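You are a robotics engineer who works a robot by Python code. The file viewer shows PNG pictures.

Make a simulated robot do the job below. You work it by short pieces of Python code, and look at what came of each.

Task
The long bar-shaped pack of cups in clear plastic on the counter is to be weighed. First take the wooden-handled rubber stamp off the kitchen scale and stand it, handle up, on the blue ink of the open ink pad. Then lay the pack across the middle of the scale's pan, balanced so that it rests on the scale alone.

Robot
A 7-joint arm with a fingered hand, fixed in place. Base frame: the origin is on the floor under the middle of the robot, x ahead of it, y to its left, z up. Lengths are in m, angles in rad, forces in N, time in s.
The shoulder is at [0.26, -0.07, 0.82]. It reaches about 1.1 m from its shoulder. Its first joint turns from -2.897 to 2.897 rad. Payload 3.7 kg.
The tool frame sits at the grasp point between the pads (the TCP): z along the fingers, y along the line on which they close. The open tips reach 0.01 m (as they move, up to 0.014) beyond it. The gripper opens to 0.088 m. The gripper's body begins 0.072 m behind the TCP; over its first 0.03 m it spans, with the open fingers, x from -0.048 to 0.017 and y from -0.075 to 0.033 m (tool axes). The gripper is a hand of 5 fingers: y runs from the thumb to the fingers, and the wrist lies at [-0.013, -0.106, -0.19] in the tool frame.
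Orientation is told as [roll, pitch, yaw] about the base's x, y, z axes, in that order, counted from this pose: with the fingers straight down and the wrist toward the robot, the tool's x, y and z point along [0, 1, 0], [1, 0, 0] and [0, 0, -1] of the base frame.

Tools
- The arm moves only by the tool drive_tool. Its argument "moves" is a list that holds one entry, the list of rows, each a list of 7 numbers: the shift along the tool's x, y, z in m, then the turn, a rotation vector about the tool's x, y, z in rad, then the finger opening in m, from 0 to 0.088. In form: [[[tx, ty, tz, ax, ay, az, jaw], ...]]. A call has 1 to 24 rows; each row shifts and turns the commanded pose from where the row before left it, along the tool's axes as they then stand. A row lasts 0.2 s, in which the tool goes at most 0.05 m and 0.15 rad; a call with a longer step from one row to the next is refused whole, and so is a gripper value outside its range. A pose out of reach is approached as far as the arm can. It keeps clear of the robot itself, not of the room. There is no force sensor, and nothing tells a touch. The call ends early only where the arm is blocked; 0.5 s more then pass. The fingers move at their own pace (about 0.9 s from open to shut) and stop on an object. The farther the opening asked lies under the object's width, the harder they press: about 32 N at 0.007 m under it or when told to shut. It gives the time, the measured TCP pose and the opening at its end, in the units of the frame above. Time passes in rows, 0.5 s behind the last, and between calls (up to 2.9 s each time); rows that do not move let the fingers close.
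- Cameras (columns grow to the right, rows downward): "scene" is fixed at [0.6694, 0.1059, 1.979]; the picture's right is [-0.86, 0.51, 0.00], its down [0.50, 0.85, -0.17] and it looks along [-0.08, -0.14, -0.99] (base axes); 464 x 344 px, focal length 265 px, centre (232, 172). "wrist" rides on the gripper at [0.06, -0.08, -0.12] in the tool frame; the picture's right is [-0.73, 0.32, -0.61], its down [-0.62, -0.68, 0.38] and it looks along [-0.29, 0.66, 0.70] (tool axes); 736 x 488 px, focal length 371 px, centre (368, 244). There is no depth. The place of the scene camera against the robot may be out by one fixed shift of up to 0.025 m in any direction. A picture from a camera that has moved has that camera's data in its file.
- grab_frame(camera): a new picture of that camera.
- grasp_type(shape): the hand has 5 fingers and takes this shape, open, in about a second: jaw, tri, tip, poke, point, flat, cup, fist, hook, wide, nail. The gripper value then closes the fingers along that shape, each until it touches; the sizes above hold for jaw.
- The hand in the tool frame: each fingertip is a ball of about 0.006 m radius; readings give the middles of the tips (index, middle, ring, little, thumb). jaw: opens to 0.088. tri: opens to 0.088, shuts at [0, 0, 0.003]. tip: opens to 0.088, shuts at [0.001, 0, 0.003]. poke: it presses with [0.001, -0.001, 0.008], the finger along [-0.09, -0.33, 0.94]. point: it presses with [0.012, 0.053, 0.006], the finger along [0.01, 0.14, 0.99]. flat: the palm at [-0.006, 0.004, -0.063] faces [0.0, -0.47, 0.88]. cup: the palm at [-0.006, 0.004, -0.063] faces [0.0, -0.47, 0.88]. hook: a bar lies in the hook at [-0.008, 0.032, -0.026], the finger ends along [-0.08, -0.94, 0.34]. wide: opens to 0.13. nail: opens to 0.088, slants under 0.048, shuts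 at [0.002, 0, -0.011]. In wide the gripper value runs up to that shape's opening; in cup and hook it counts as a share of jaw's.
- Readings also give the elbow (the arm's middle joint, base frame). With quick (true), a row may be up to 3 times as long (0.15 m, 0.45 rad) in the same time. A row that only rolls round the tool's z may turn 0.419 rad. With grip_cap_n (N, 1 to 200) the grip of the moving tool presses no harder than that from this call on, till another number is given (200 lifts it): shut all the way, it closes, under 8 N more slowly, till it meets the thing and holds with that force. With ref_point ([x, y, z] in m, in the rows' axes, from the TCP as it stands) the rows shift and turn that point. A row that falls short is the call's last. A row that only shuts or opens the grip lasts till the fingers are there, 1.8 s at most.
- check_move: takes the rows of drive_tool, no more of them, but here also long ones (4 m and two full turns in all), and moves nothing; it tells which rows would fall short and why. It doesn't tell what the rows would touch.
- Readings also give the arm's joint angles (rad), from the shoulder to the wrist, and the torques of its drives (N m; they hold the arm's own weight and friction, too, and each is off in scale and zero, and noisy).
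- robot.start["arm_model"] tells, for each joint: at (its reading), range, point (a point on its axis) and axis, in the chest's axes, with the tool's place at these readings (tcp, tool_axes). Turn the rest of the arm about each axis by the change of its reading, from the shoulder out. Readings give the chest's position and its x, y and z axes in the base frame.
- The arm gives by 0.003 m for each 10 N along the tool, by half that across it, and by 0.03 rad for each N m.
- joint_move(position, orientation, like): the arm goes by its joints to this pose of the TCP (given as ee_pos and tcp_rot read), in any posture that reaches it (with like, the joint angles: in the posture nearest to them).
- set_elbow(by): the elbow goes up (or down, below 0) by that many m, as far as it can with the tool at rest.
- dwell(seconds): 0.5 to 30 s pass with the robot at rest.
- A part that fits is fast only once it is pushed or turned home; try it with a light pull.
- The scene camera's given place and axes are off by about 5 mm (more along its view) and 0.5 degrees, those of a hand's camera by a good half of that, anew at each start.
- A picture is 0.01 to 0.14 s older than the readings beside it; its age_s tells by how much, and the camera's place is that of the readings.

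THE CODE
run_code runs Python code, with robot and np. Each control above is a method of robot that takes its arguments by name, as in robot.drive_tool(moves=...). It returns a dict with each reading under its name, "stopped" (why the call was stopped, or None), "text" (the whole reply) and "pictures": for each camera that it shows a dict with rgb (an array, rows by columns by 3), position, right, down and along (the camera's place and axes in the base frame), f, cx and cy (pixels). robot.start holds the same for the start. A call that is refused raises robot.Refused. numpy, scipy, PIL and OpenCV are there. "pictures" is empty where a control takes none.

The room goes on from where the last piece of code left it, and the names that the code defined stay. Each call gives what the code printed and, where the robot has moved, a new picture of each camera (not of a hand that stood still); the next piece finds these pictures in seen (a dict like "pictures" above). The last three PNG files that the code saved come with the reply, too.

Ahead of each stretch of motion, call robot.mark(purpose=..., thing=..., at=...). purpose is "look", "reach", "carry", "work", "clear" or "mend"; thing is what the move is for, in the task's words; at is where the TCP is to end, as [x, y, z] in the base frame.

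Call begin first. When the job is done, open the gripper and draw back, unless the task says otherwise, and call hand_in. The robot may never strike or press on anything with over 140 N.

Request:
begin()

```text
The code runs in /workdir/runs/start0.
time: 0.0
ee_pos: [0.4556, 0.1175, 1.1972]
tcp_rot: [0.001, 0.0, -0.001]
finger_gap: 0.0875
shape: jaw
fingertips: [[0.0055, 0.0497, 0.002], [-0.0087, 0.0496, 0.003], [-0.0225, 0.0496, 0.0], [-0.0365, 0.0485, -0.0167], [-0.0005, -0.0503, 0.0012]]
joint angles: [0.035, -0.663, 0.407, 1.845, 0.028, 1.306, 0.372]
joint torques: [-0.22, 9.44, -3.44, -9.23, -0.22, -0.55, -0.02]
elbow: [0.0012, -0.0442, 1.209]
chest position: [0.2603, -0.0012, 0.8197]
chest axes: [[1.0, 0.0, -0.0005], [0.0, 1.0, 0.0001], [0.0005, -0.0001, 1.0]]
at 0 s; pictures: scene, wrist
```

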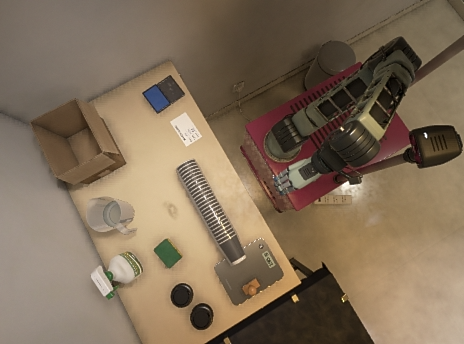

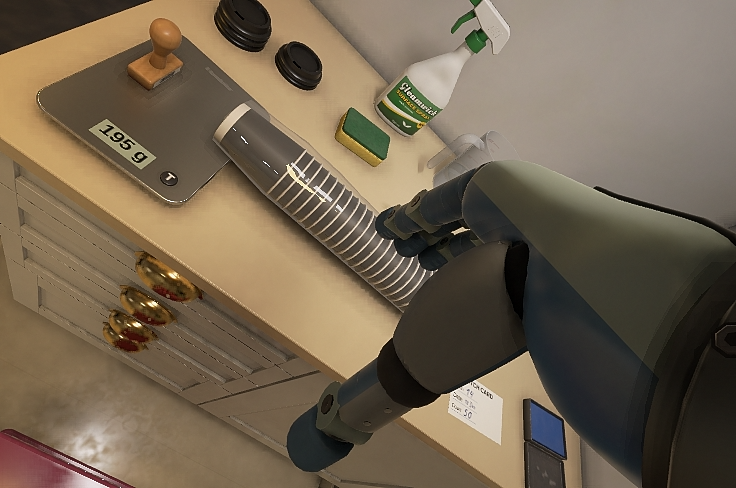

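```python
from PIL import Image
import cv2
S=robot.start
print(S.keys())
print(S['arm_model'])
for k,p in S['pictures'].items():
    print(k,{a:(b if a!='rgb' else b.shape) for a,b in p.items()})
def up(p,box,s,name):
    im=Image.fromarray(p['rgb']).crop(box); im=im.resize((im.width*s,im.height*s),Image.BICUBIC); im.save(name)
sc0=S['pictures']['scene']; wr0=S['pictures']['wrist']
up(sc0,(20,50,320,344),4,'a.png')
up(wr0,(0,0,400,270),3,'b.png')
up(wr0,(400,300,640,488),4,'c.png')
```

```text
dict_keys(['stopped', 'text', 'time', 'ee_pos', 'tcp_rot', 'finger_gap', 'shape', 'fingertips', 'joint angles', 'joint torques', 'elbow', 'chest position', 'chest axes', 'pictures', 'arm_model'])
{'at': [0.03491, -0.66375, 0.40649, 1.84394, 0.0274, 1.30603, 0.37141], 'range': [[-2.86234, 2.86234], [-1.46608, 2.05949], [-2.56563, 2.56563], [0.03491, 2.56563], [-2.86234, 2.86234], [-2.00713, 2.00713], [-3.00197, 3.00197]], 'point': [[-0.0003, -0.07, -0.1595], [-0.0004, -0.0699, 0.0005], [-0.0866, -0.0669, 0.1107], [-0.2569, -0.0444, 0.3914], [-0.1576, 0.007, 0.4736], [0.0887, 0.1056, 0.5672], [0.1308, 0.1055, 0.5113]], 'axis': [[0.0005, -0.0001, -1.0], [0.0348, 0.9994, -0.0001], [-0.6161, 0.0215, 0.7874], [-0.2791, 0.9288, -0.2438], [0.8755, 0.3504, 0.3328], [-0.2898, 0.9318, -0.2188], [0.6023, -0.0001, -0.7983]], 'slides': [False, False, False, False, False, False, False], 'tcp': [0.1947, 0.1181, 0.3774], 'tool_axes': [[0.0, 1.0, -0.0002], [1.0, 0.0, 0.0006], [0.0006, -0.0002, -1.0]]}
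scene {'position': array([0.6694, 0.1059, 1.979 ]), 'right': array([-0.8621,  0.5068,  0.    ]), 'down': array([ 0.4999,  0.8502, -0.1652]), 'along': array([-0.0837, -0.1424, -0.9863]), 'f': 265.4, 'cx': 232.0, 'cy': 172.0, 'age_s': 0.055, 'rgb': (344, 464, 3)}
wrist {'position': array([0.3767, 0.1774, 1.3164]), 'right': array([ 0.3221, -0.7252,  0.6086]), 'down': array([-0.6816, -0.6239, -0.3825]), 'along': array([ 0.657 , -0.2916, -0.6952]), 'f': 371.4, 'cx': 368.0, 'cy': 244.0, 'age_s': 0.026, 'rgb': (488, 736, 3)}
at 0 s; pictures: a.png, b.png, c.png
```

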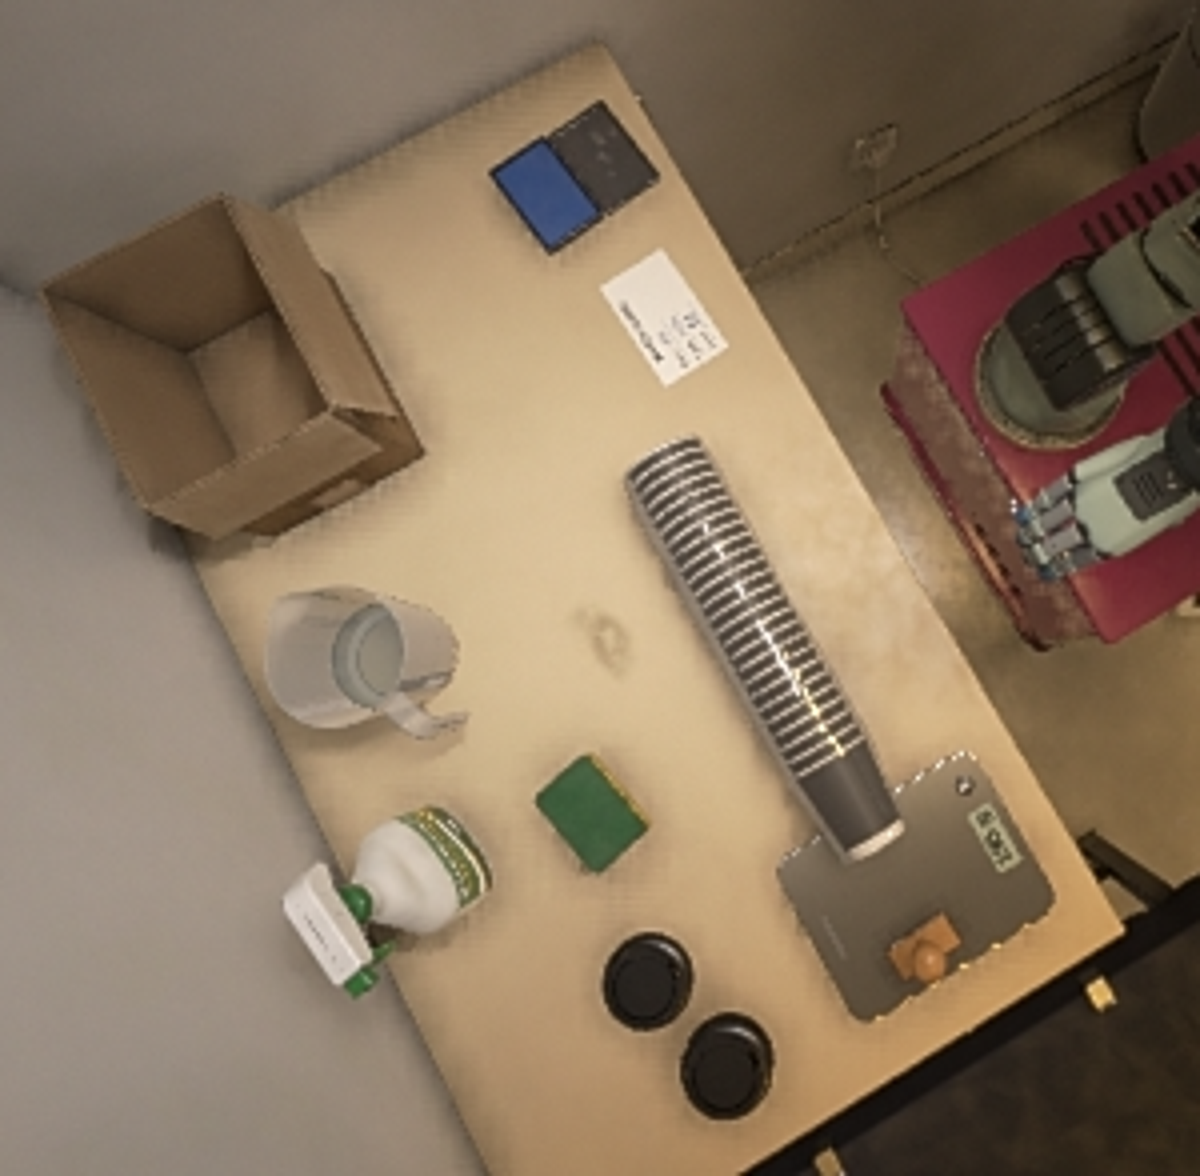

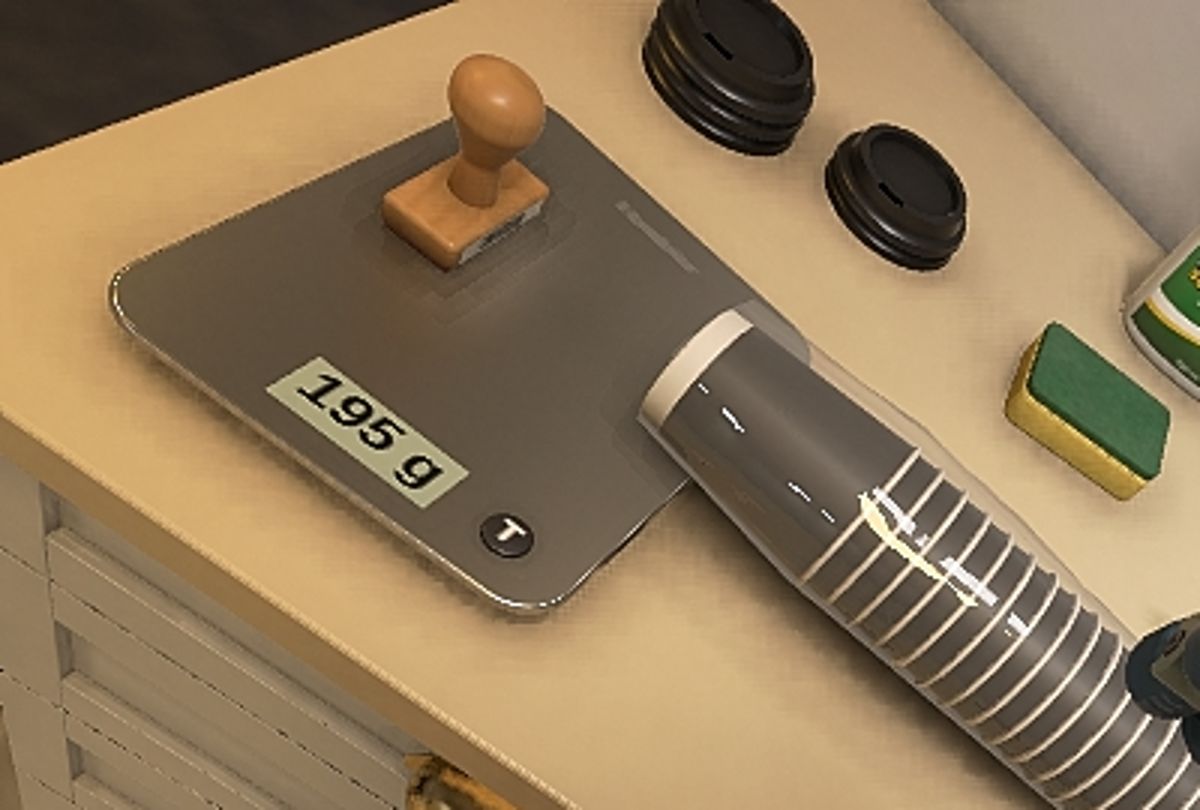

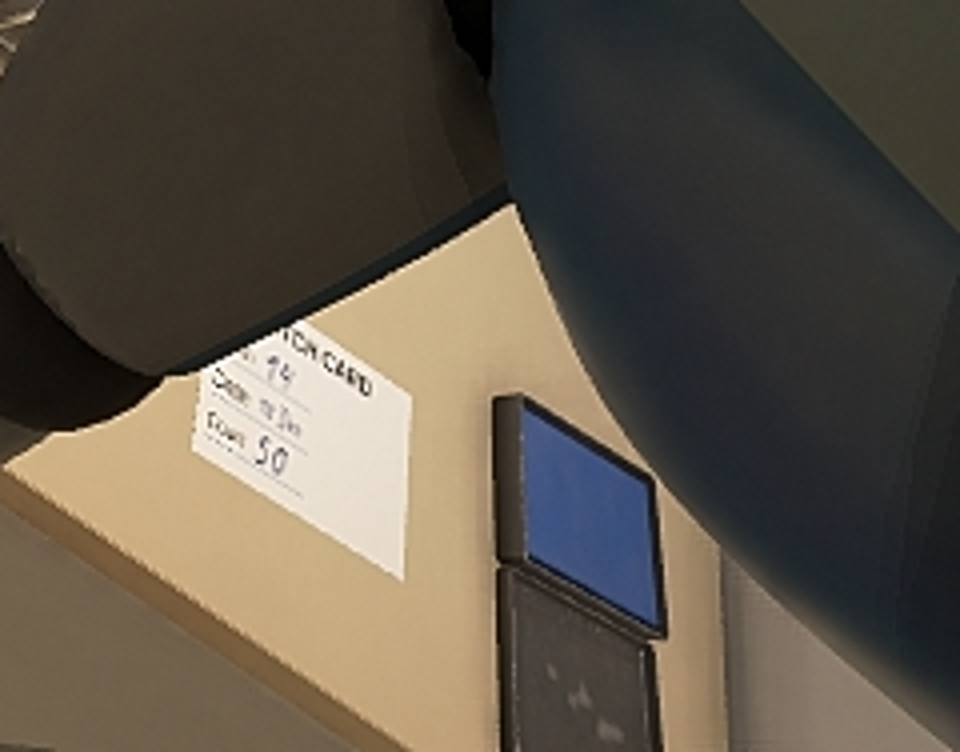

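```python
def ray(p,uv):
    d=p['along']+p['right']*(uv[0]-p['cx'])/p['f']+p['down']*(uv[1]-p['cy'])/p['f']
    return np.array(p['position'],float),d/np.linalg.norm(d)
def tri(*obs):
    A=np.zeros((3,3));b=np.zeros(3);R=[]
    for p,uv in obs:
        o,d=ray(p,uv);M=np.eye(3)-np.outer(d,d);A+=M;b+=M@o;R.append((o,d))
    x=np.linalg.solve(A,b)
    return x,[np.round((np.eye(3)-np.outer(d,d))@(o-x),4) for o,d in R]
def onz(p,uv,z):
    o,d=ray(p,uv);return o+d*(z-o[2])/d[2]
def proj(p,X):
    v=np.array(X)-p['position'];z=v@p['along']
    return np.array([p['cx']+p['f']*(v@p['right'])/z,p['cy']+p['f']*(v@p['down'])/z])
A=lambda u,v:(20+u/4,50+v/4)
B=lambda u,v:(u/3,v/3)
C=lambda u,v:(400+u/4,300+v/4)
np.set_printoptions(precision=4,suppress=True)
prs={'T':(A(963,785),B(506,535)),'disp':(A(994,838),B(369,431)),'knob':(A(930,962),B(497,102)),
'pad1':(A(491,175),C(655,478)),'pad2':(A(549,138),C(668,638)),'pad3':(A(603,215),C(526,560)),'pad4':(A(552,253),C(522,395)),
'card1':(A(600,287),C(412,397)),'card2':(A(662,250),C(404,580)),'card3':(A(727,343),C(192,447)),
'sponge':(A(592,815),B(1100,400)),'lid1':(A(645,987),B(908,172))}
for k,(a,b) in prs.items(): print(k,*tri((sc0,a),(wr0,b)))
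up(sc0,(200,225,300,315),10,'a.png')
up(sc0,(130,65,220,155),10,'b.png')
up(sc0,(165,150,265,275),8,'c.png')
```

```text
T [0.6308 0.2628 0.9154] [array([ 0.0002, -0.0019, -0.0003]), array([-0.0002,  0.0019,  0.0003])]
disp [0.6308 0.3195 0.9151] [array([ 0.0003, -0.0013, -0.0003]), array([-0.0003,  0.0013,  0.0003])]
knob [0.7381 0.3671 0.9785] [array([ 0.0001, -0.0004, -0.0001]), array([-0.0001,  0.0004,  0.0001])]
pad1 [ 0.7401 -0.5304  0.9139] [array([-0.0039, -0.0029,  0.0015]), array([ 0.0039,  0.0029, -0.0015])]
pad2 [ 0.6676 -0.5351  0.9158] [array([-0.0047, -0.003 ,  0.0018]), array([ 0.0047,  0.003 , -0.0018])]
pad3 [ 0.6574 -0.4322  0.911 ] [array([-0.003 , -0.0022,  0.0011]), array([ 0.003 ,  0.0022, -0.0011])]
pad4 [ 0.7243 -0.4188  0.9159] [array([-0.0034, -0.0029,  0.0013]), array([ 0.0034,  0.0029, -0.0013])]
card1 [ 0.699  -0.369   0.8956] [array([-0.0034, -0.003 ,  0.0013]), array([ 0.0034,  0.003 , -0.0013])]
card2 [ 0.6217 -0.3721  0.8965] [array([-0.0033, -0.0024,  0.0012]), array([ 0.0033,  0.0024, -0.0012])]
card3 [ 0.6131 -0.2457  0.8945] [array([-0.0041, -0.0038,  0.0015]), array([ 0.0041,  0.0038, -0.0015])]
sponge [0.9525 0.1057 0.925 ] [array([-0.0004, -0.0026, -0.0001]), array([0.0004, 0.0026, 0.0001])]
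lid1 [0.9827 0.2692 0.924 ] [array([ 0.0003, -0.0043, -0.0005]), array([-0.0003,  0.0043,  0.0005])]
at 0 s; pictures: a.png, b.png, c.png
```

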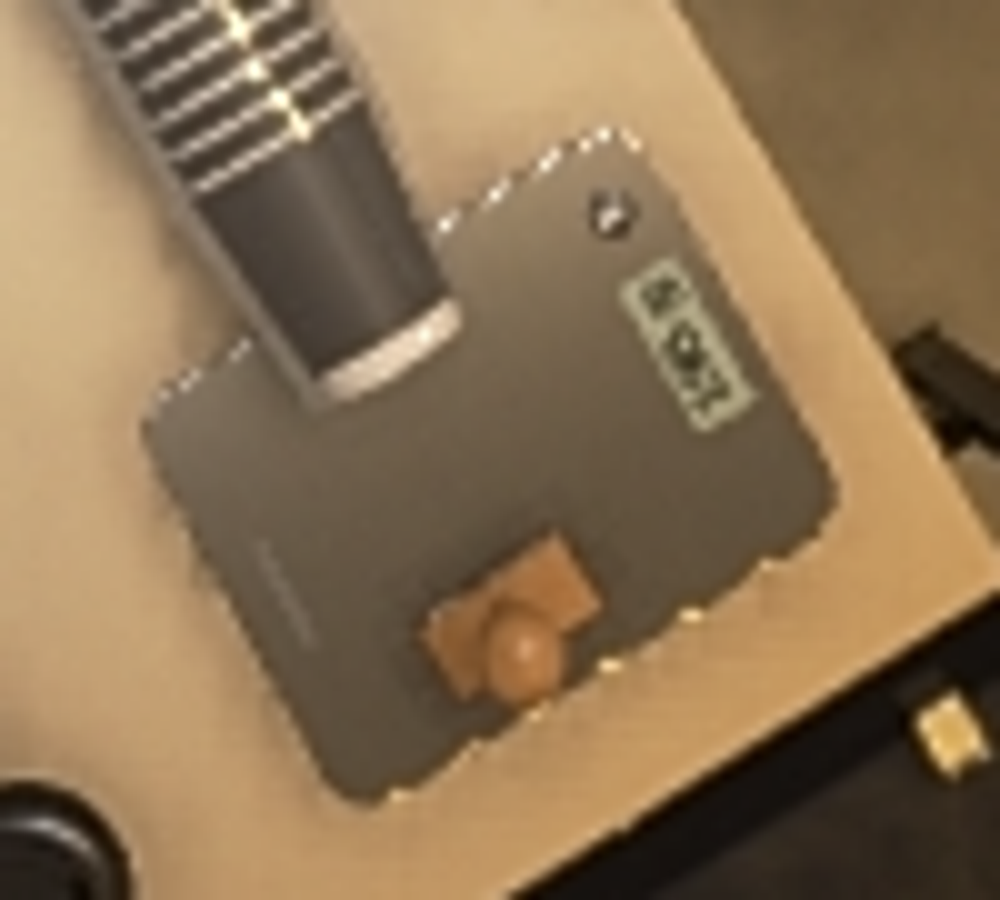

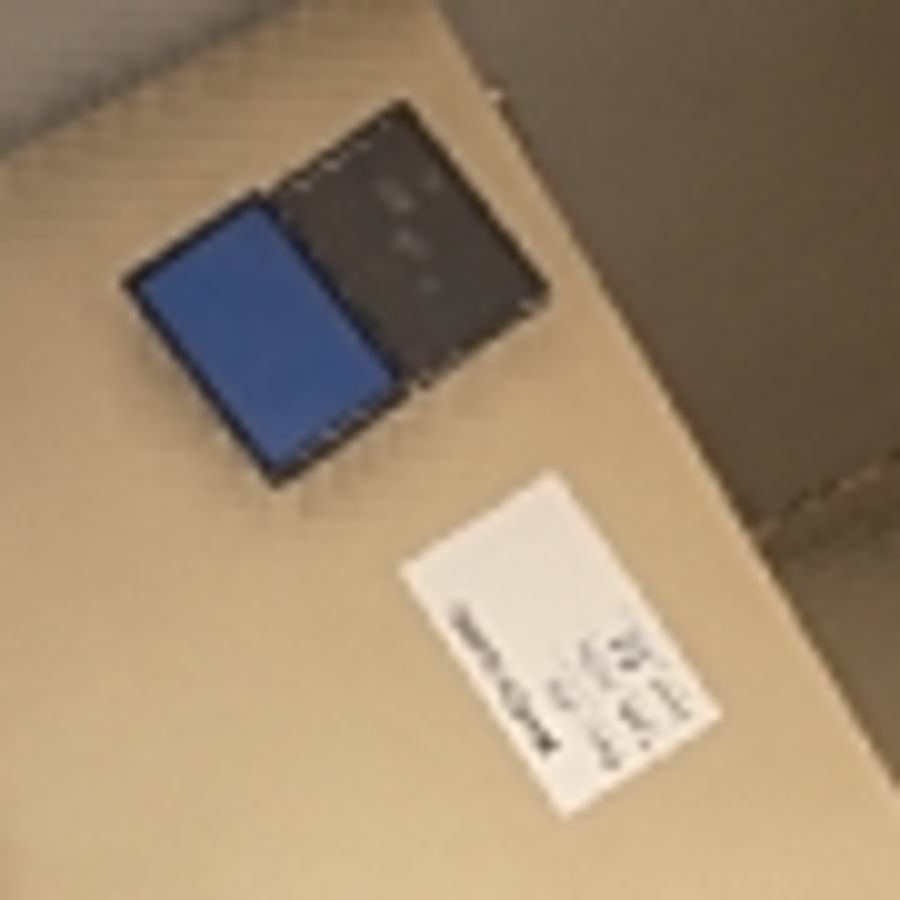

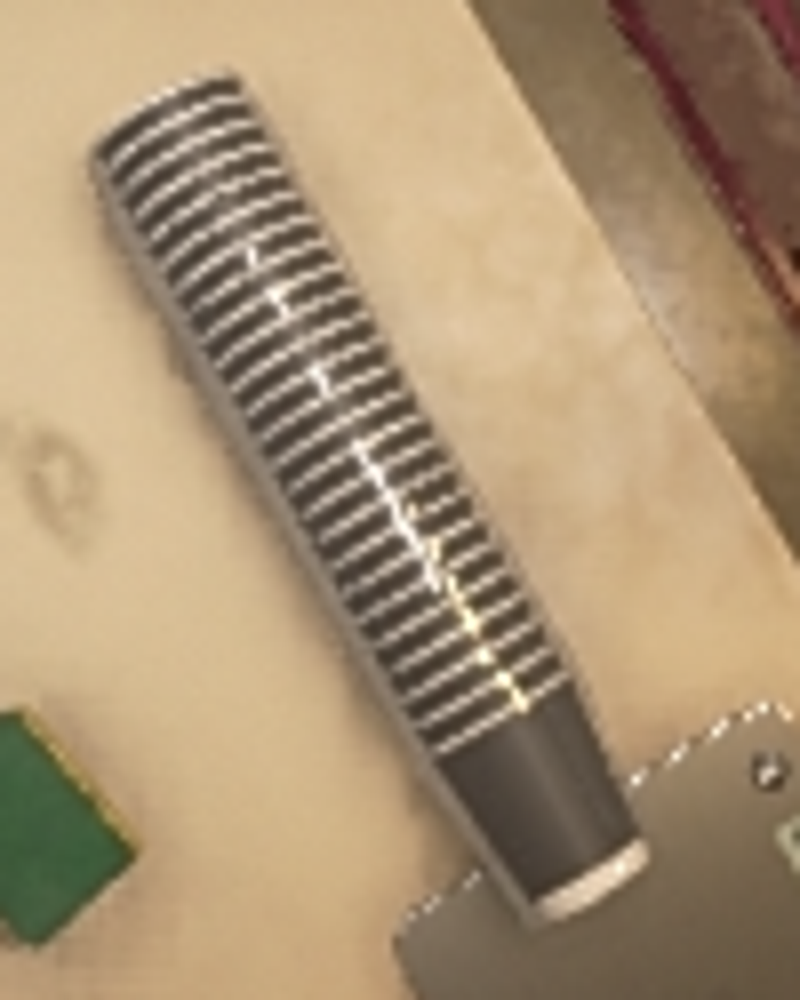

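```python
A2=lambda u,v:(200+u/10,225+v/10)
B2=lambda u,v:(130+u/10,65+v/10)
C2=lambda u,v:(165+u/8,150+v/8)
print('stamp corners')
for a,b in [((557,532),(447,246)),((604,604),(384,196)),((422,632),(549,189))]: print(*tri((sc0,A2(*a)),(wr0,B(*b))))
print('pan')
for a in [(618,115),(850,505),(355,820),(133,410)]: print(onz(sc0,A2(*a),0.915))
for b in [(90,288),(527,630),(545,97)]: print('w',onz(wr0,B(*b),0.915))
print('pack')
for a,z in [((88,160),.94),((238,68),.94),((422,768),.95),((578,675),.95),((528,925),.955),((655,850),.955),((160,100),.94),((595,895),.955)]: print(a,onz(sc0,C2(*a),z))
print('counter')
for a in [(600,42),(1125,932),(740,1176),(490,1176),(200,580)]: print(onz(sc0,A(*a),.895))
for a in [(645,987),(727,1070)]: print('lid',onz(sc0,A(*a),.92))
print('box',[onz(sc0,A(*a),.895) for a in [(424,455),(270,535)]])
up(wr0,(110,0,210,100),9,'a.png')
up(wr0,(190,80,470,330),4,'b.png')
```

```text
stamp corners
[0.7077 0.3507 0.9325] [array([ 0.0008, -0.003 , -0.0007]), array([-0.0008,  0.003 ,  0.0007])]
[0.7064 0.3791 0.9325] [array([ 0.0002, -0.0007, -0.0002]), array([-0.0002,  0.0007,  0.0002])]
[0.7702 0.3538 0.9309] [array([ 0.0002, -0.001 , -0.0002]), array([-0.0002,  0.001 ,  0.0002])]
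pan
[0.6082 0.2315 0.915 ]
[0.6077 0.3999 0.915 ]
[0.8277 0.4009 0.915 ]
[0.8263 0.2312 0.915 ]
w [0.6093 0.4032 0.915 ]
w [0.6041 0.2355 0.915 ]
w [0.8301 0.3968 0.915 ]
pack
(88, 160) [ 0.769  -0.1638  0.94  ]
(238, 68) [ 0.682  -0.1669  0.94  ]
(422, 768) [0.771  0.1731 0.95  ]
(578, 675) [0.6862 0.1736 0.95  ]
(528, 925) [0.7634 0.2584 0.955 ]
(655, 850) [0.6957 0.2596 0.955 ]
(160, 100) [ 0.7235 -0.1724  0.94  ]
(595, 895) [0.73   0.2627 0.955 ]
counter
[ 0.5603 -0.6247  0.895 ]
[0.5671 0.4607 0.895 ]
[0.9946 0.4599 0.895 ]
[1.1959 0.3416 0.895 ]
[ 1.1957 -0.3037  0.895 ]
lid [0.9841 0.2655 0.92  ]
lid [0.9532 0.3674 0.92  ]
box [array([ 0.9402, -0.3043,  0.895 ]), array([ 1.1143, -0.3094,  0.895 ])]
at 0 s; pictures: a.png, b.png
```

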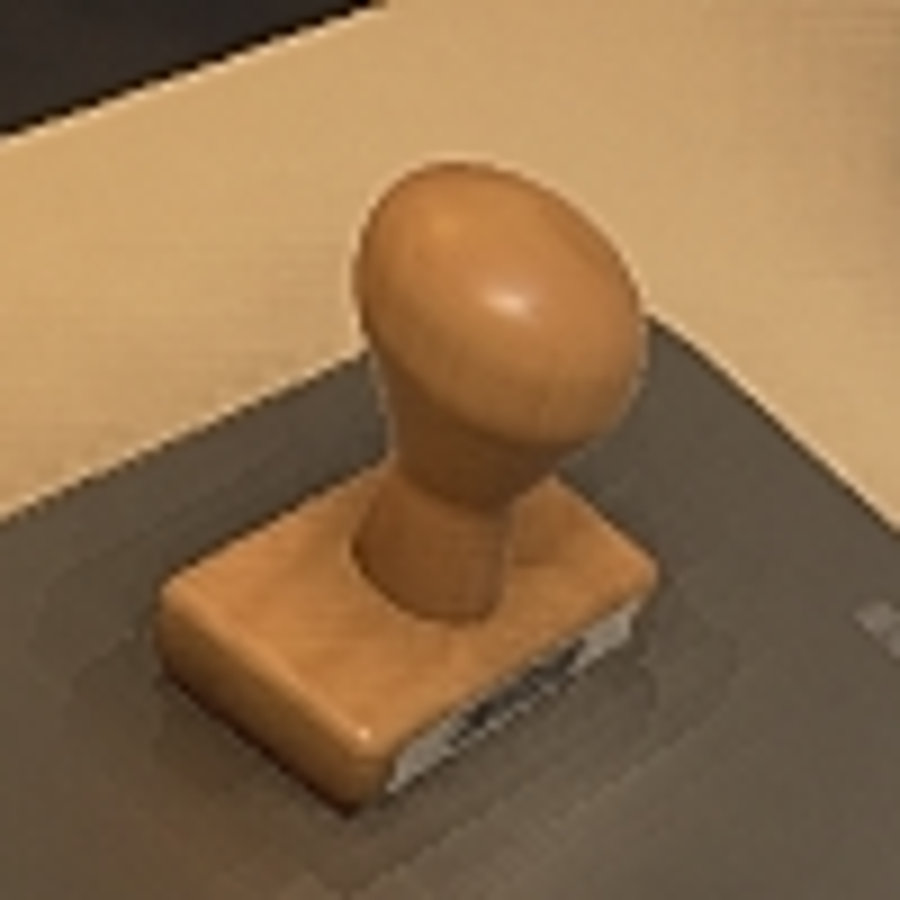

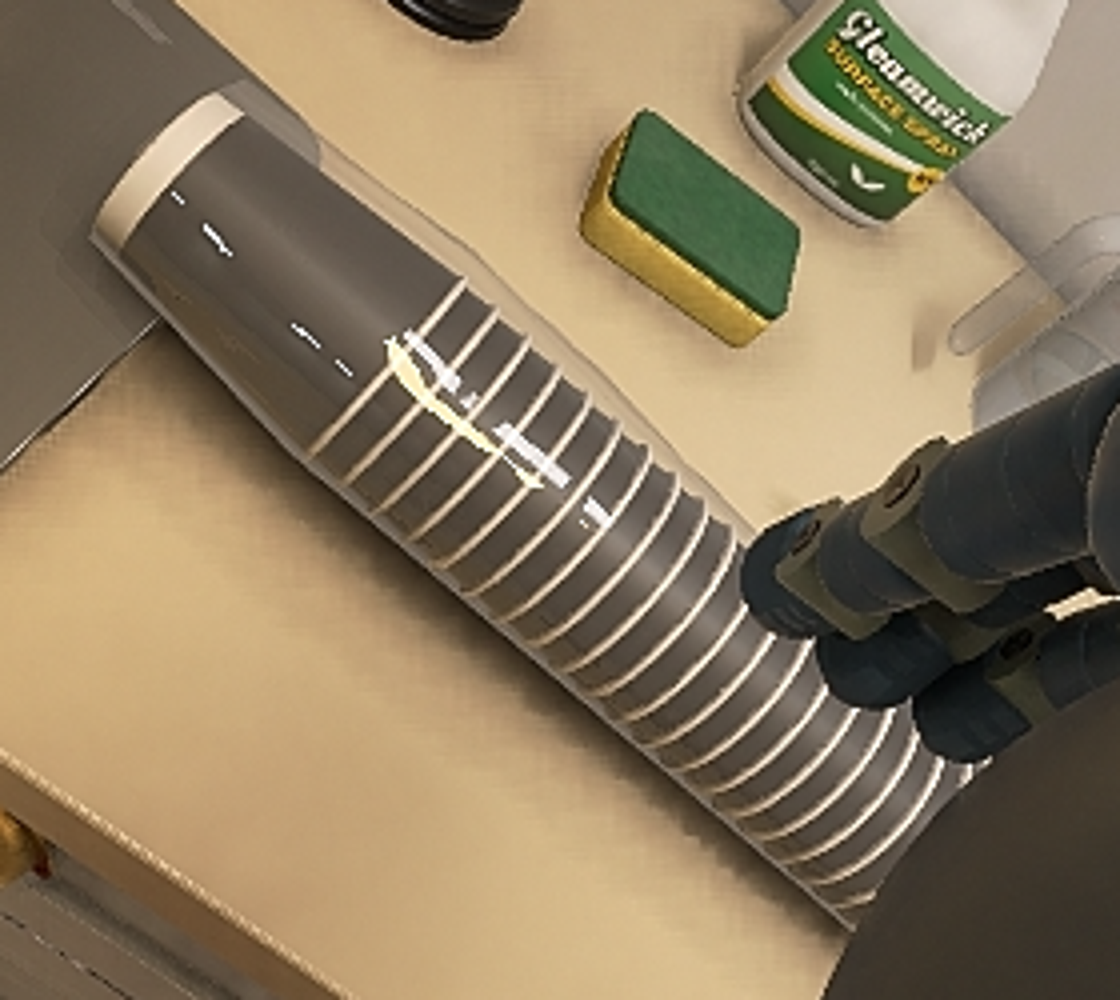

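```python
from scipy.spatial.transform import Rotation as Rot, Slerp
from scipy.interpolate import CubicSpline, PchipInterpolator
R0=np.array([[0,1,0],[1,0,0],[0,0,-1.]]).T
def RR(roll=0,pitch=0,yaw=0): return Rot.from_euler('xyz',[roll,pitch,yaw]).as_matrix()@R0
cmd={'p':np.array(S['ee_pos'],float),'e':np.array(S['tcp_rot'],float),'g':0.088}
def plan(wps,step=0.04,astep=0.12,n=None,ease=True):
    # wps: list of (pos, rpy, gap); smooth path through them
    P=np.array([np.r_[cmd['p'],cmd['e'],cmd['g']]]+[np.r_[w[0],w[1],w[2]] for w in wps])
    d=np.maximum(np.linalg.norm(np.diff(P[:,:3],axis=0),axis=1)/step,np.linalg.norm(np.diff(P[:,3:6],axis=0),axis=1)/astep)+1e-6
    s=np.r_[0,np.cumsum(d)]
    if len(P)>2:
        f=PchipInterpolator(s,P,axis=0)
    else:
        f=lambda t: P[0]+np.outer(np.asarray(t)/s[-1],P[1]-P[0])
    ss=np.linspace(0,s[-1],600);Q=f(ss)
    L=np.r_[0,np.cumsum(np.maximum(np.linalg.norm(np.diff(Q[:,:3],axis=0),axis=1)/step,np.linalg.norm(np.diff(Q[:,3:6],axis=0),axis=1)/astep)+1e-9)]
    if n is None: n=int(np.ceil(L[-1]+(1.8 if ease else 0)))
    w=np.ones(n)
    if ease and n>=4: w[0]=w[-1]=0.35;w[1]=w[-2]=0.75
    u=np.cumsum(w)/w.sum()*L[-1]
    Q=f(np.interp(u,L,ss))
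    rows=[];p=cmd['p'];R=RR(*cmd['e'])
    for q in Q:
        Rn=RR(*q[3:6]);rows.append([*map(float,R.T@(q[:3]-p)),*map(float,Rot.from_matrix(R.T@Rn).as_rotvec()),float(q[6])]);p=q[:3];R=Rn
    return rows,Q
def show(r):
    print({k:r.get(k) for k in ['stopped','time','ee_pos','tcp_rot','finger_gap','fingertips','joint angles','joint torques','elbow']})
def go(wps,extra=None,**kw):
    dk={k:kw.pop(k) for k in ['grip_cap_n'] if k in kw}
    rows,Q=plan(wps,**kw)
    r=robot.drive_tool(moves=[rows+(extra or [])],**dk)
    cmd.update(p=Q[-1,:3].copy(),e=Q[-1,3:6].copy(),g=float(extra[-1][6] if extra else Q[-1,6]))
    show(r);print('cmd',cmd);return r
wps=[((0.738,0.366,1.06),(0,0,0.74),0.065)]
rows,Q=plan(wps)
print(robot.check_move(moves=[rows])['text'])
robot.mark(purpose='reach',thing='rubber stamp',at=[0.738,0.366,0.978])
r=robot.grasp_type(shape='tri');show(r)
r=go(wps)
```

```text
every row is in reach
fingertips at the last pose, as now bent (base frame): [[0.77, 0.403, 1.057], [0.78, 0.394, 1.056], [0.79, 0.383, 1.059], [0.797, 0.372, 1.075], [0.7, 0.333, 1.058]]
{'stopped': None, 'time': 0.9, 'ee_pos': [0.4554, 0.118, 1.1976], 'tcp_rot': [0.001, 0.002, -0.001], 'finger_gap': 0.0862, 'fingertips': [[0.0071, 0.0499, 0.0015], [-0.0076, 0.0503, 0.0032], [-0.0211, -0.0061, -0.0419], [-0.0306, -0.0076, -0.0471], [-0.0005, -0.0503, 0.0012]], 'joint angles': [0.035, -0.663, 0.407, 1.843, 0.028, 1.307, 0.372], 'joint torques': [-0.16, 9.24, -3.38, -9.38, -0.18, -0.58, -0.04], 'elbow': [0.0054, -0.046, 1.211]}
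{'stopped': None, 'time': 4.4, 'ee_pos': [0.7373, 0.3649, 1.0599], 'tcp_rot': [-0.003, -0.003, 0.739], 'finger_gap': 0.0659, 'fingertips': [[0.0071, 0.0378, 0.0045], [-0.0068, 0.0382, 0.003], [-0.0208, -0.0071, -0.0458], [-0.0298, -0.0067, -0.0508], [-0.0003, -0.039, 0.0031]], 'joint angles': [-0.106, 0.229, 0.749, 1.545, -0.264, 0.787, 0.173], 'joint torques': [0.38, -18.44, 1.9, -10.34, 0.02, -0.52, -0.05], 'elbow': [0.3913, -0.0265, 1.2695]}
cmd {'p': array([0.738, 0.366, 1.06 ]), 'e': array([0.  , 0.  , 0.74]), 'g': 0.065}
at 4 s; pictures: scene, wrist
```

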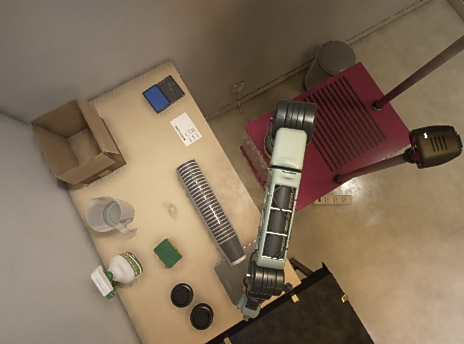

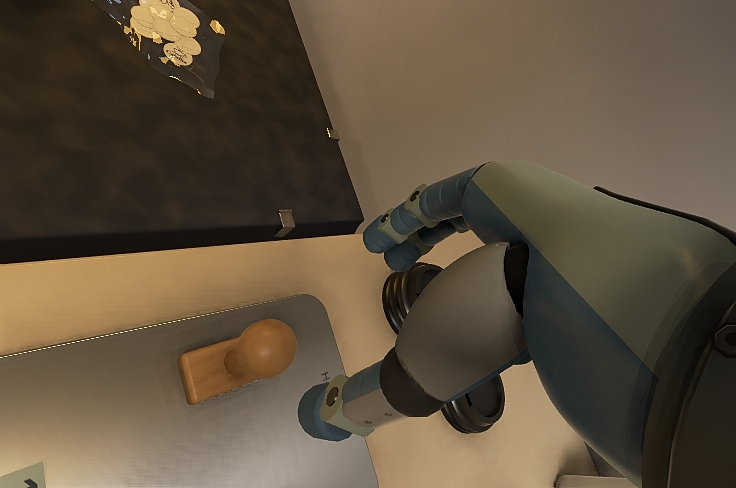

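```python
wr1=seen['wrist'];sc1=seen['scene']
print({a:b for a,b in wr1.items() if a!='rgb'})
up(wr1,(165,305,315,420),7,'a.png')
up(wr1,(0,100,400,488),3,'b.png')
up(sc0,(200,240,400,344),5,'c.png')
```

```text
{'position': array([0.6377, 0.3569, 1.1801]), 'right': array([ 0.7279, -0.3182,  0.6074]), 'down': array([-0.0812, -0.9196, -0.3844]), 'along': array([ 0.6808,  0.2305, -0.6952]), 'f': 371.4, 'cx': 368.0, 'cy': 244.0, 'age_s': 0.023}
at 4 s; pictures: a.png, b.png, c.png
```

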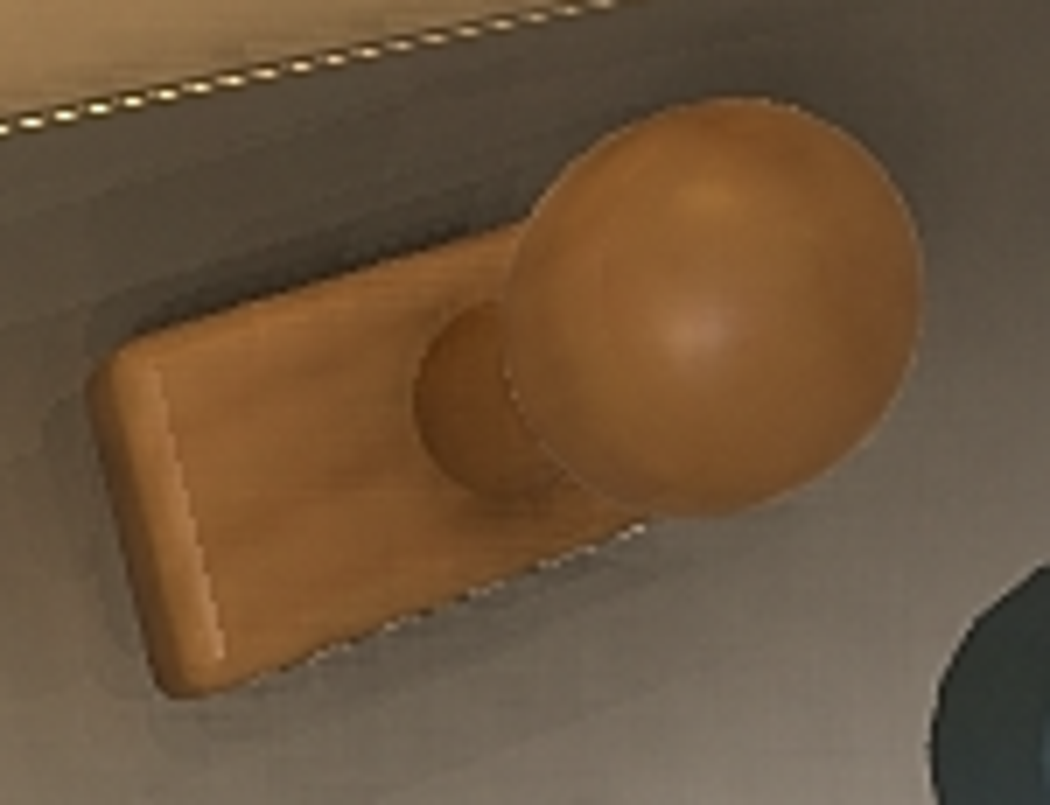

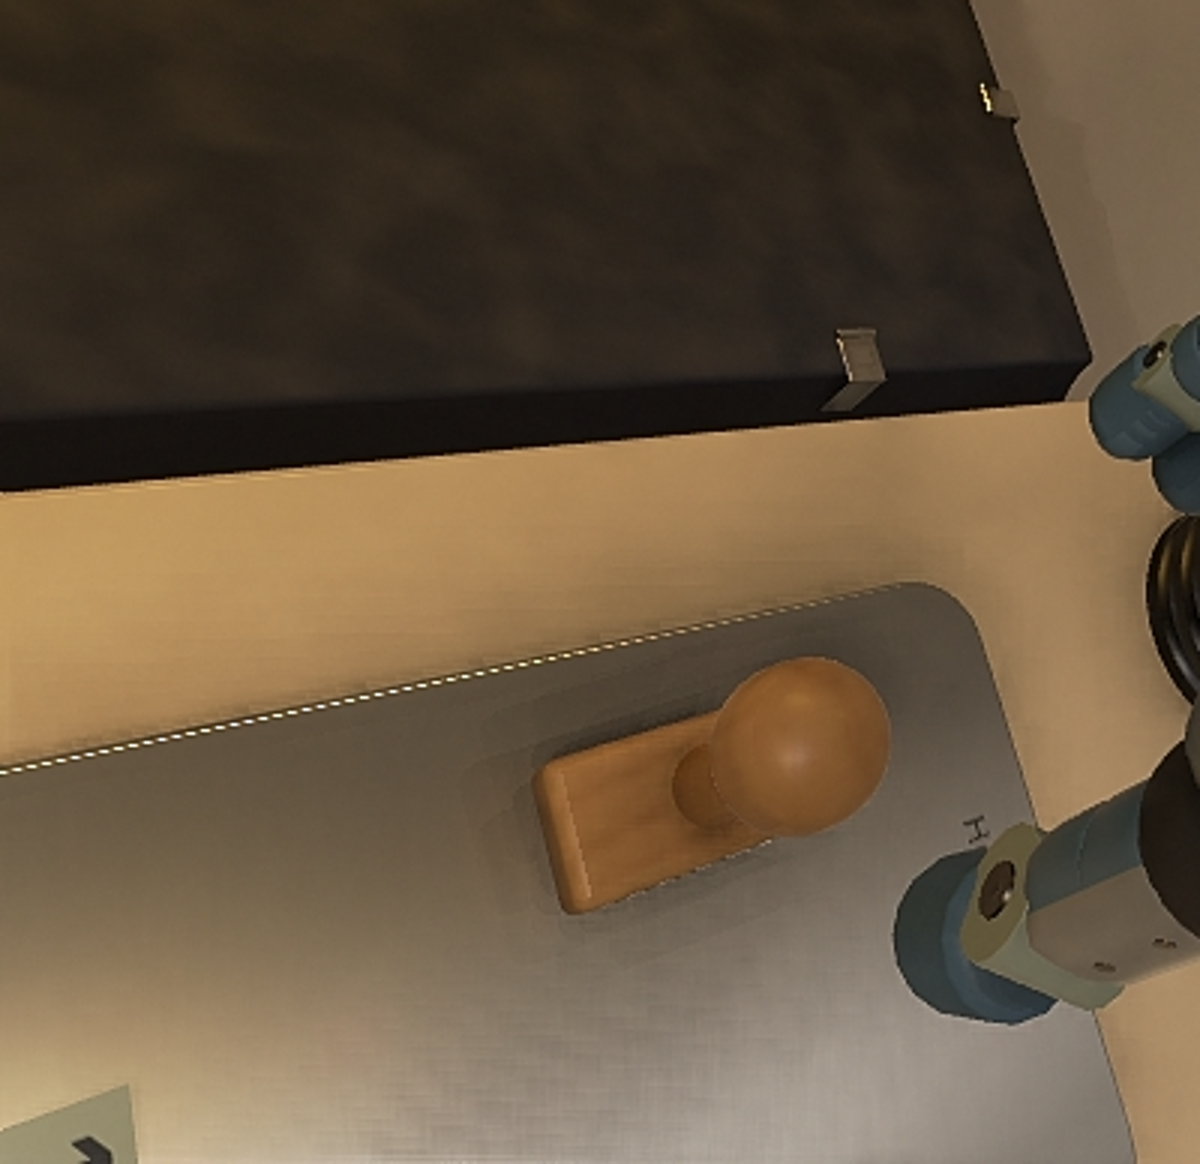

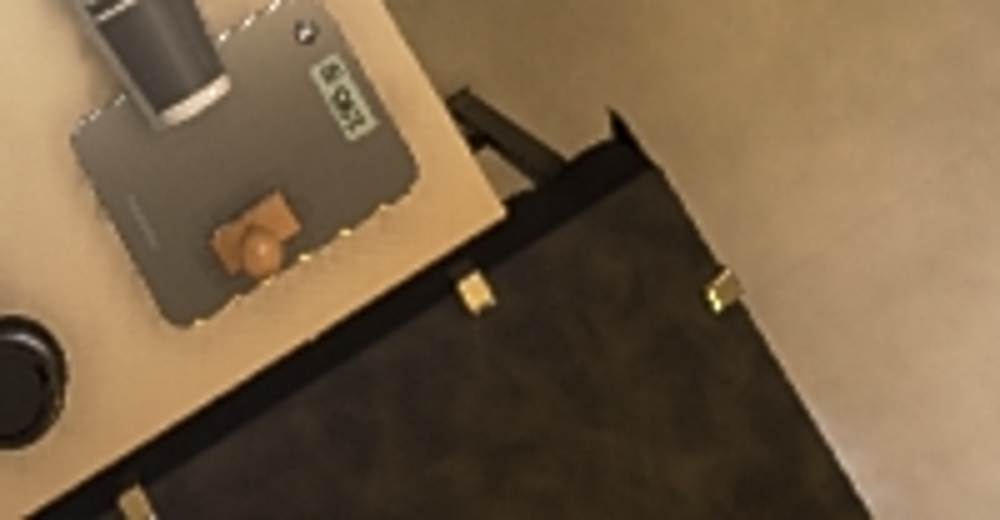

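```python
D=lambda u,v:(165+u/7,305+v/7)
E=lambda u,v:(u/3,100+v/3)
F=lambda u,v:(110+u/9,v/9)
G=lambda u,v:(200+u/5,240+v/5)
print('knob',*tri((wr0,F(499,303)),(wr1,D(714,307))))
print('knob3',*tri((wr0,F(499,303)),(wr1,D(714,307)),(sc0,A2(523,655))))
print('c1',*tri((wr0,F(362,738)),(wr1,D(212,676))))
print('c2',*tri((wr0,F(166,595)),(wr1,D(128,355))))
print('disp corner',*tri((wr0,B(319,357)),(wr1,E(128,1085))))
print('clip',*tri((sc0,G(133,497)),(wr1,E(860,355))))
for z in (.915,):
  for a in [(0,772),(880,587),(985,640),(1130,1140)]: print(onz(wr1,E(*a),z))
for a in [(0,492),(1060,400)]: print('ctr',onz(wr1,E(*a),.895))
for a in [(128,355),(520,232),(212,676),(640,522)]: print('top',onz(wr1,D(*a),.933))
k=tri((wr0,F(499,303)),(wr1,D(714,307)))[0]
print('knob dia',(k-wr1['position'])@wr1['along']*405/7/371.4)
```

```text
knob [0.7333 0.3673 0.9817] [array([ 0.0011, -0.0014,  0.0005]), array([-0.0011,  0.0014, -0.0005])]
knob3 [0.7375 0.3681 0.9767] [array([0.0012, 0.0002, 0.0014]), array([-0.0027,  0.001 , -0.0012]), array([ 0.0015, -0.0012, -0.0002])]
c1 [0.7048 0.3531 0.9355] [array([ 0.001 , -0.0013,  0.0003]), array([-0.001 ,  0.0013, -0.0003])]
c2 [0.7042 0.3802 0.933 ] [array([ 0.0011, -0.0016,  0.0001]), array([-0.0011,  0.0016, -0.0001])]
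disp corner [0.638  0.3499 0.9203] [array([ 0.0011, -0.0017,  0.    ]), array([-0.0011,  0.0017, -0.    ])]
clip [0.9634 0.5711 0.6852] [array([ 0.0022, -0.0092, -0.0027]), array([-0.0022,  0.0092,  0.0027])]
[0.6255 0.4066 0.915 ]
[0.797  0.4076 0.915 ]
[0.8251 0.3865 0.915 ]
[0.8228 0.2534 0.915 ]
ctr [0.628  0.4643 0.895 ]
ctr [0.9012 0.4654 0.895 ]
top [0.7031 0.3818 0.933 ]
top [0.7382 0.3834 0.933 ]
top [0.7044 0.3544 0.933 ]
top [0.7427 0.3546 0.933 ]
knob dia 0.03199940735333137
at 4 s; pictures: none, as the robot has not moved
```

```python
robot.mark(purpose='reach',thing='rubber stamp',at=[0.7355,0.3685,0.979])
r=go([((0.736,0.369,0.979),(0,0,0.74),0.052)],step=0.028,extra=[[0,0,0,0,0,0,0.052],[0,0,0,0,0,0,0.015]],grip_cap_n=12)
```

```text
{'stopped': None, 'time': 7.2, 'ee_pos': [0.735, 0.3683, 0.9767], 'tcp_rot': [-0.003, -0.003, 0.739], 'finger_gap': 0.0212, 'fingertips': [[0.0068, 0.0177, 0.0036], [-0.0076, 0.0147, 0.003], [-0.0204, -0.0056, -0.0506], [-0.0304, -0.0072, -0.0563], [0.0001, -0.0176, 0.0024]], 'joint angles': [-0.145, 0.255, 0.702, 1.709, -0.332, 0.604, 0.246], 'joint torques': [-0.04, -19.96, 1.98, -10.66, -0.05, -0.62, -0.02], 'elbow': [0.403, -0.0221, 1.2657]}
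cmd {'p': array([0.736, 0.369, 0.979]), 'e': array([0.  , 0.  , 0.74]), 'g': 0.015}
at 7 s; pictures: scene, wrist
```

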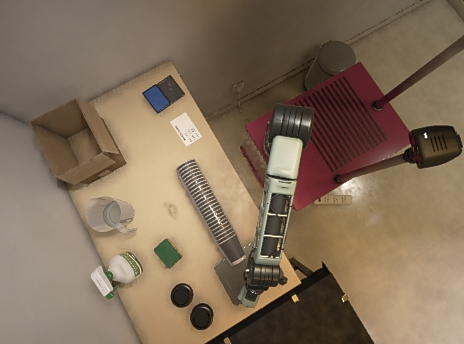

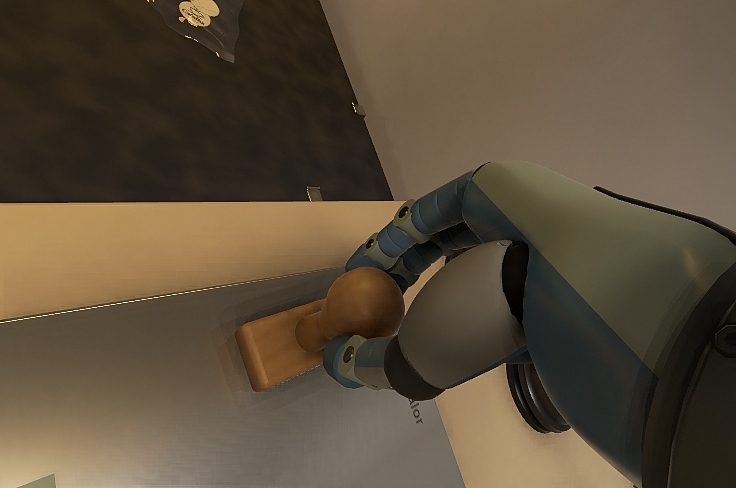

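```python
wr2=seen['wrist']
up(wr2,(220,220,440,410),5,'a.png')
for X in [(0.7345,0.368,0.98),(0.7048,0.3531,0.9345),(0.7042,0.381,0.9335)]: print((proj(wr2,X)-[220,220])*5)
print(wr2['position'])
```

```text
[706.2082 471.7953]
[188.1179 845.1156]
[ 99.7091 533.3754]
[0.6357 0.3588 1.0978]
at 7 s; pictures: a.png
```

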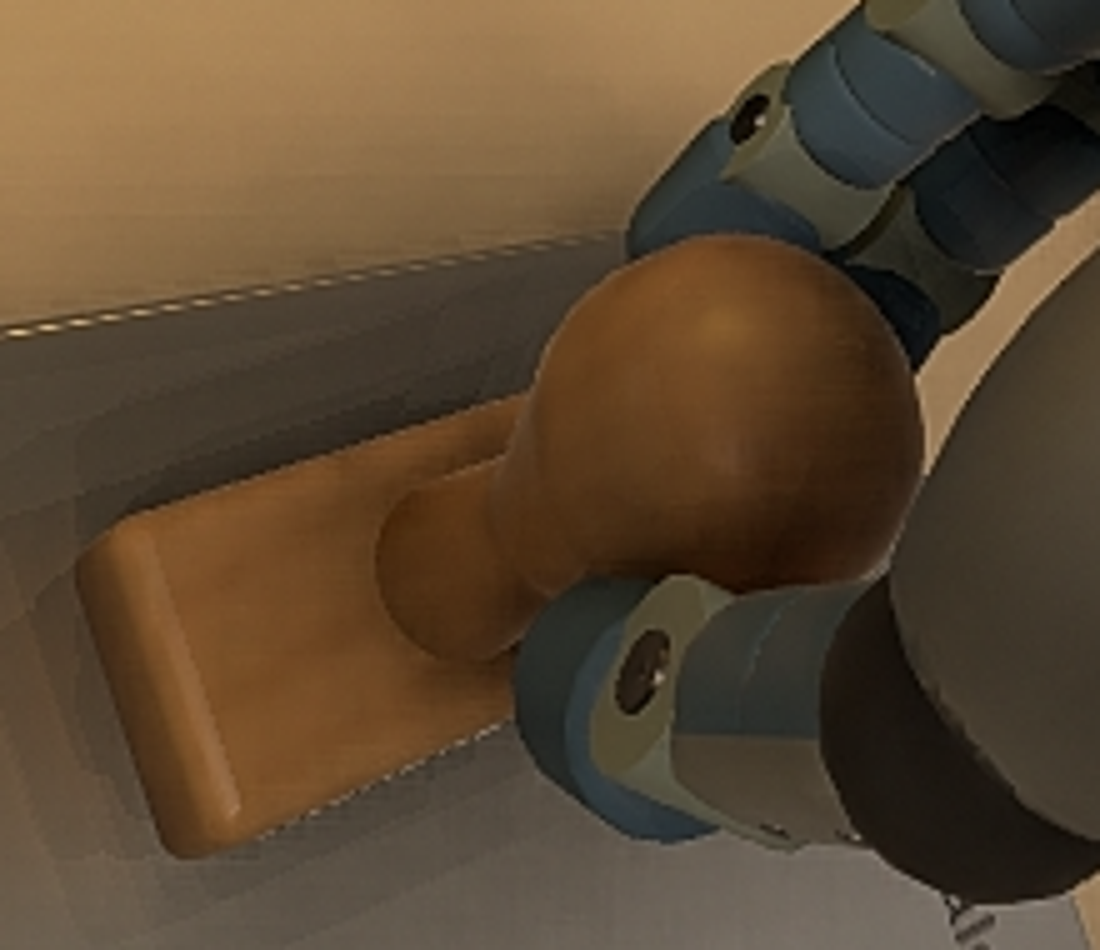

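```python
wps=[((0.735,0.362,1.04),(0,0,0.73),0.015),((0.73,0.27,1.10),(0,0,0.58),0.015),((0.71,-0.30,1.10),(0,0,-0.50),0.015),((0.697,-0.479,1.025),(0,0,-0.75),0.015)]
rows,Q=plan(wps,step=0.045)
print(len(rows),np.abs(np.array(rows)[:,:3]).max(),np.linalg.norm(np.array(rows)[:,:3],axis=1).max())
print(robot.check_move(moves=[rows])['text'])
if len(rows)<=24 and np.linalg.norm(np.array(rows)[:,:3],axis=1).max()<0.05:
    robot.mark(purpose='carry',thing='rubber stamp',at=[0.697,-0.479,0.976])
    r=go(wps,step=0.045)
```

```text
23 0.04451233734533895 0.044513176743417884
every row is in reach
fingertips at the last pose, as now bent (base frame): [[0.714, -0.485, 1.021], [0.703, -0.494, 1.022], [0.678, -0.49, 1.076], [0.671, -0.496, 1.081], [0.684, -0.467, 1.023]]
{'stopped': None, 'time': 12.9, 'ee_pos': [0.698, -0.4776, 1.026], 'tcp_rot': [0.003, 0.001, -0.751], 'finger_gap': 0.0148, 'fingertips': [[0.0064, 0.0126, 0.0038], [-0.007, 0.0132, 0.0027], [-0.0211, -0.0059, -0.0471], [-0.0293, -0.0075, -0.0521], [0.0002, -0.0144, 0.0035]], 'joint angles': [0.677, 0.084, -0.108, 1.745, 0.045, 0.668, -0.056], 'joint torques': [-0.21, -17.95, -0.36, -10.47, -0.01, -0.61, 0.02], 'elbow': [0.3219, -0.1231, 1.2781]}
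cmd {'p': array([ 0.697, -0.479,  1.025]), 'e': array([ 0.  ,  0.  , -0.75]), 'g': 0.015}
at 13 s; pictures: scene, wrist
```

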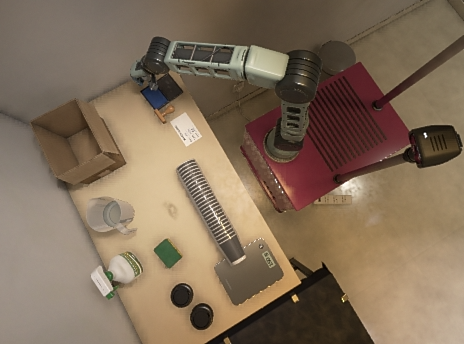

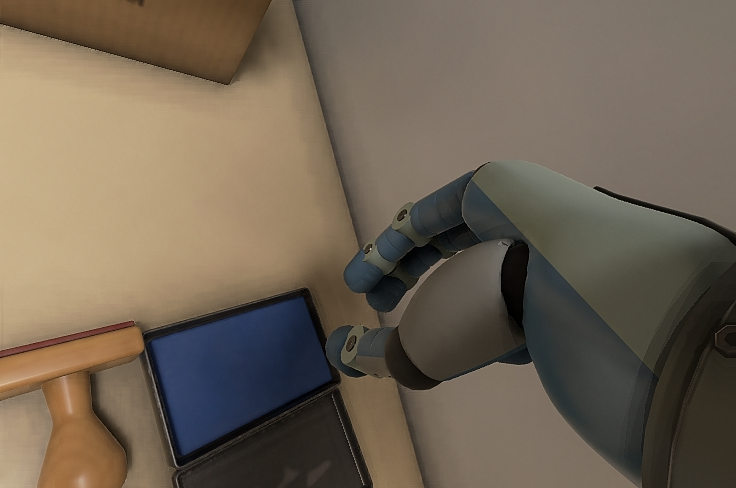

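```python
wr3=seen['wrist'];sc3=seen['scene']
up(wr3,(0,270,400,488),3,'a.png')
up(sc3,(130,65,220,155),10,'b.png')
up(wr3,(0,300,180,488),6,'c.png')
print({a:b for a,b in wr3.items() if a!='rgb'})
```

```text
{'position': array([ 0.6781, -0.3789,  1.1463]), 'right': array([-0.259 , -0.7528,  0.6051]), 'down': array([-0.9235,  0.0097, -0.3834]), 'along': array([ 0.2828, -0.6582, -0.6978]), 'f': 371.4, 'cx': 368.0, 'cy': 244.0, 'age_s': 0.027}
at 13 s; pictures: a.png, b.png, c.png
```

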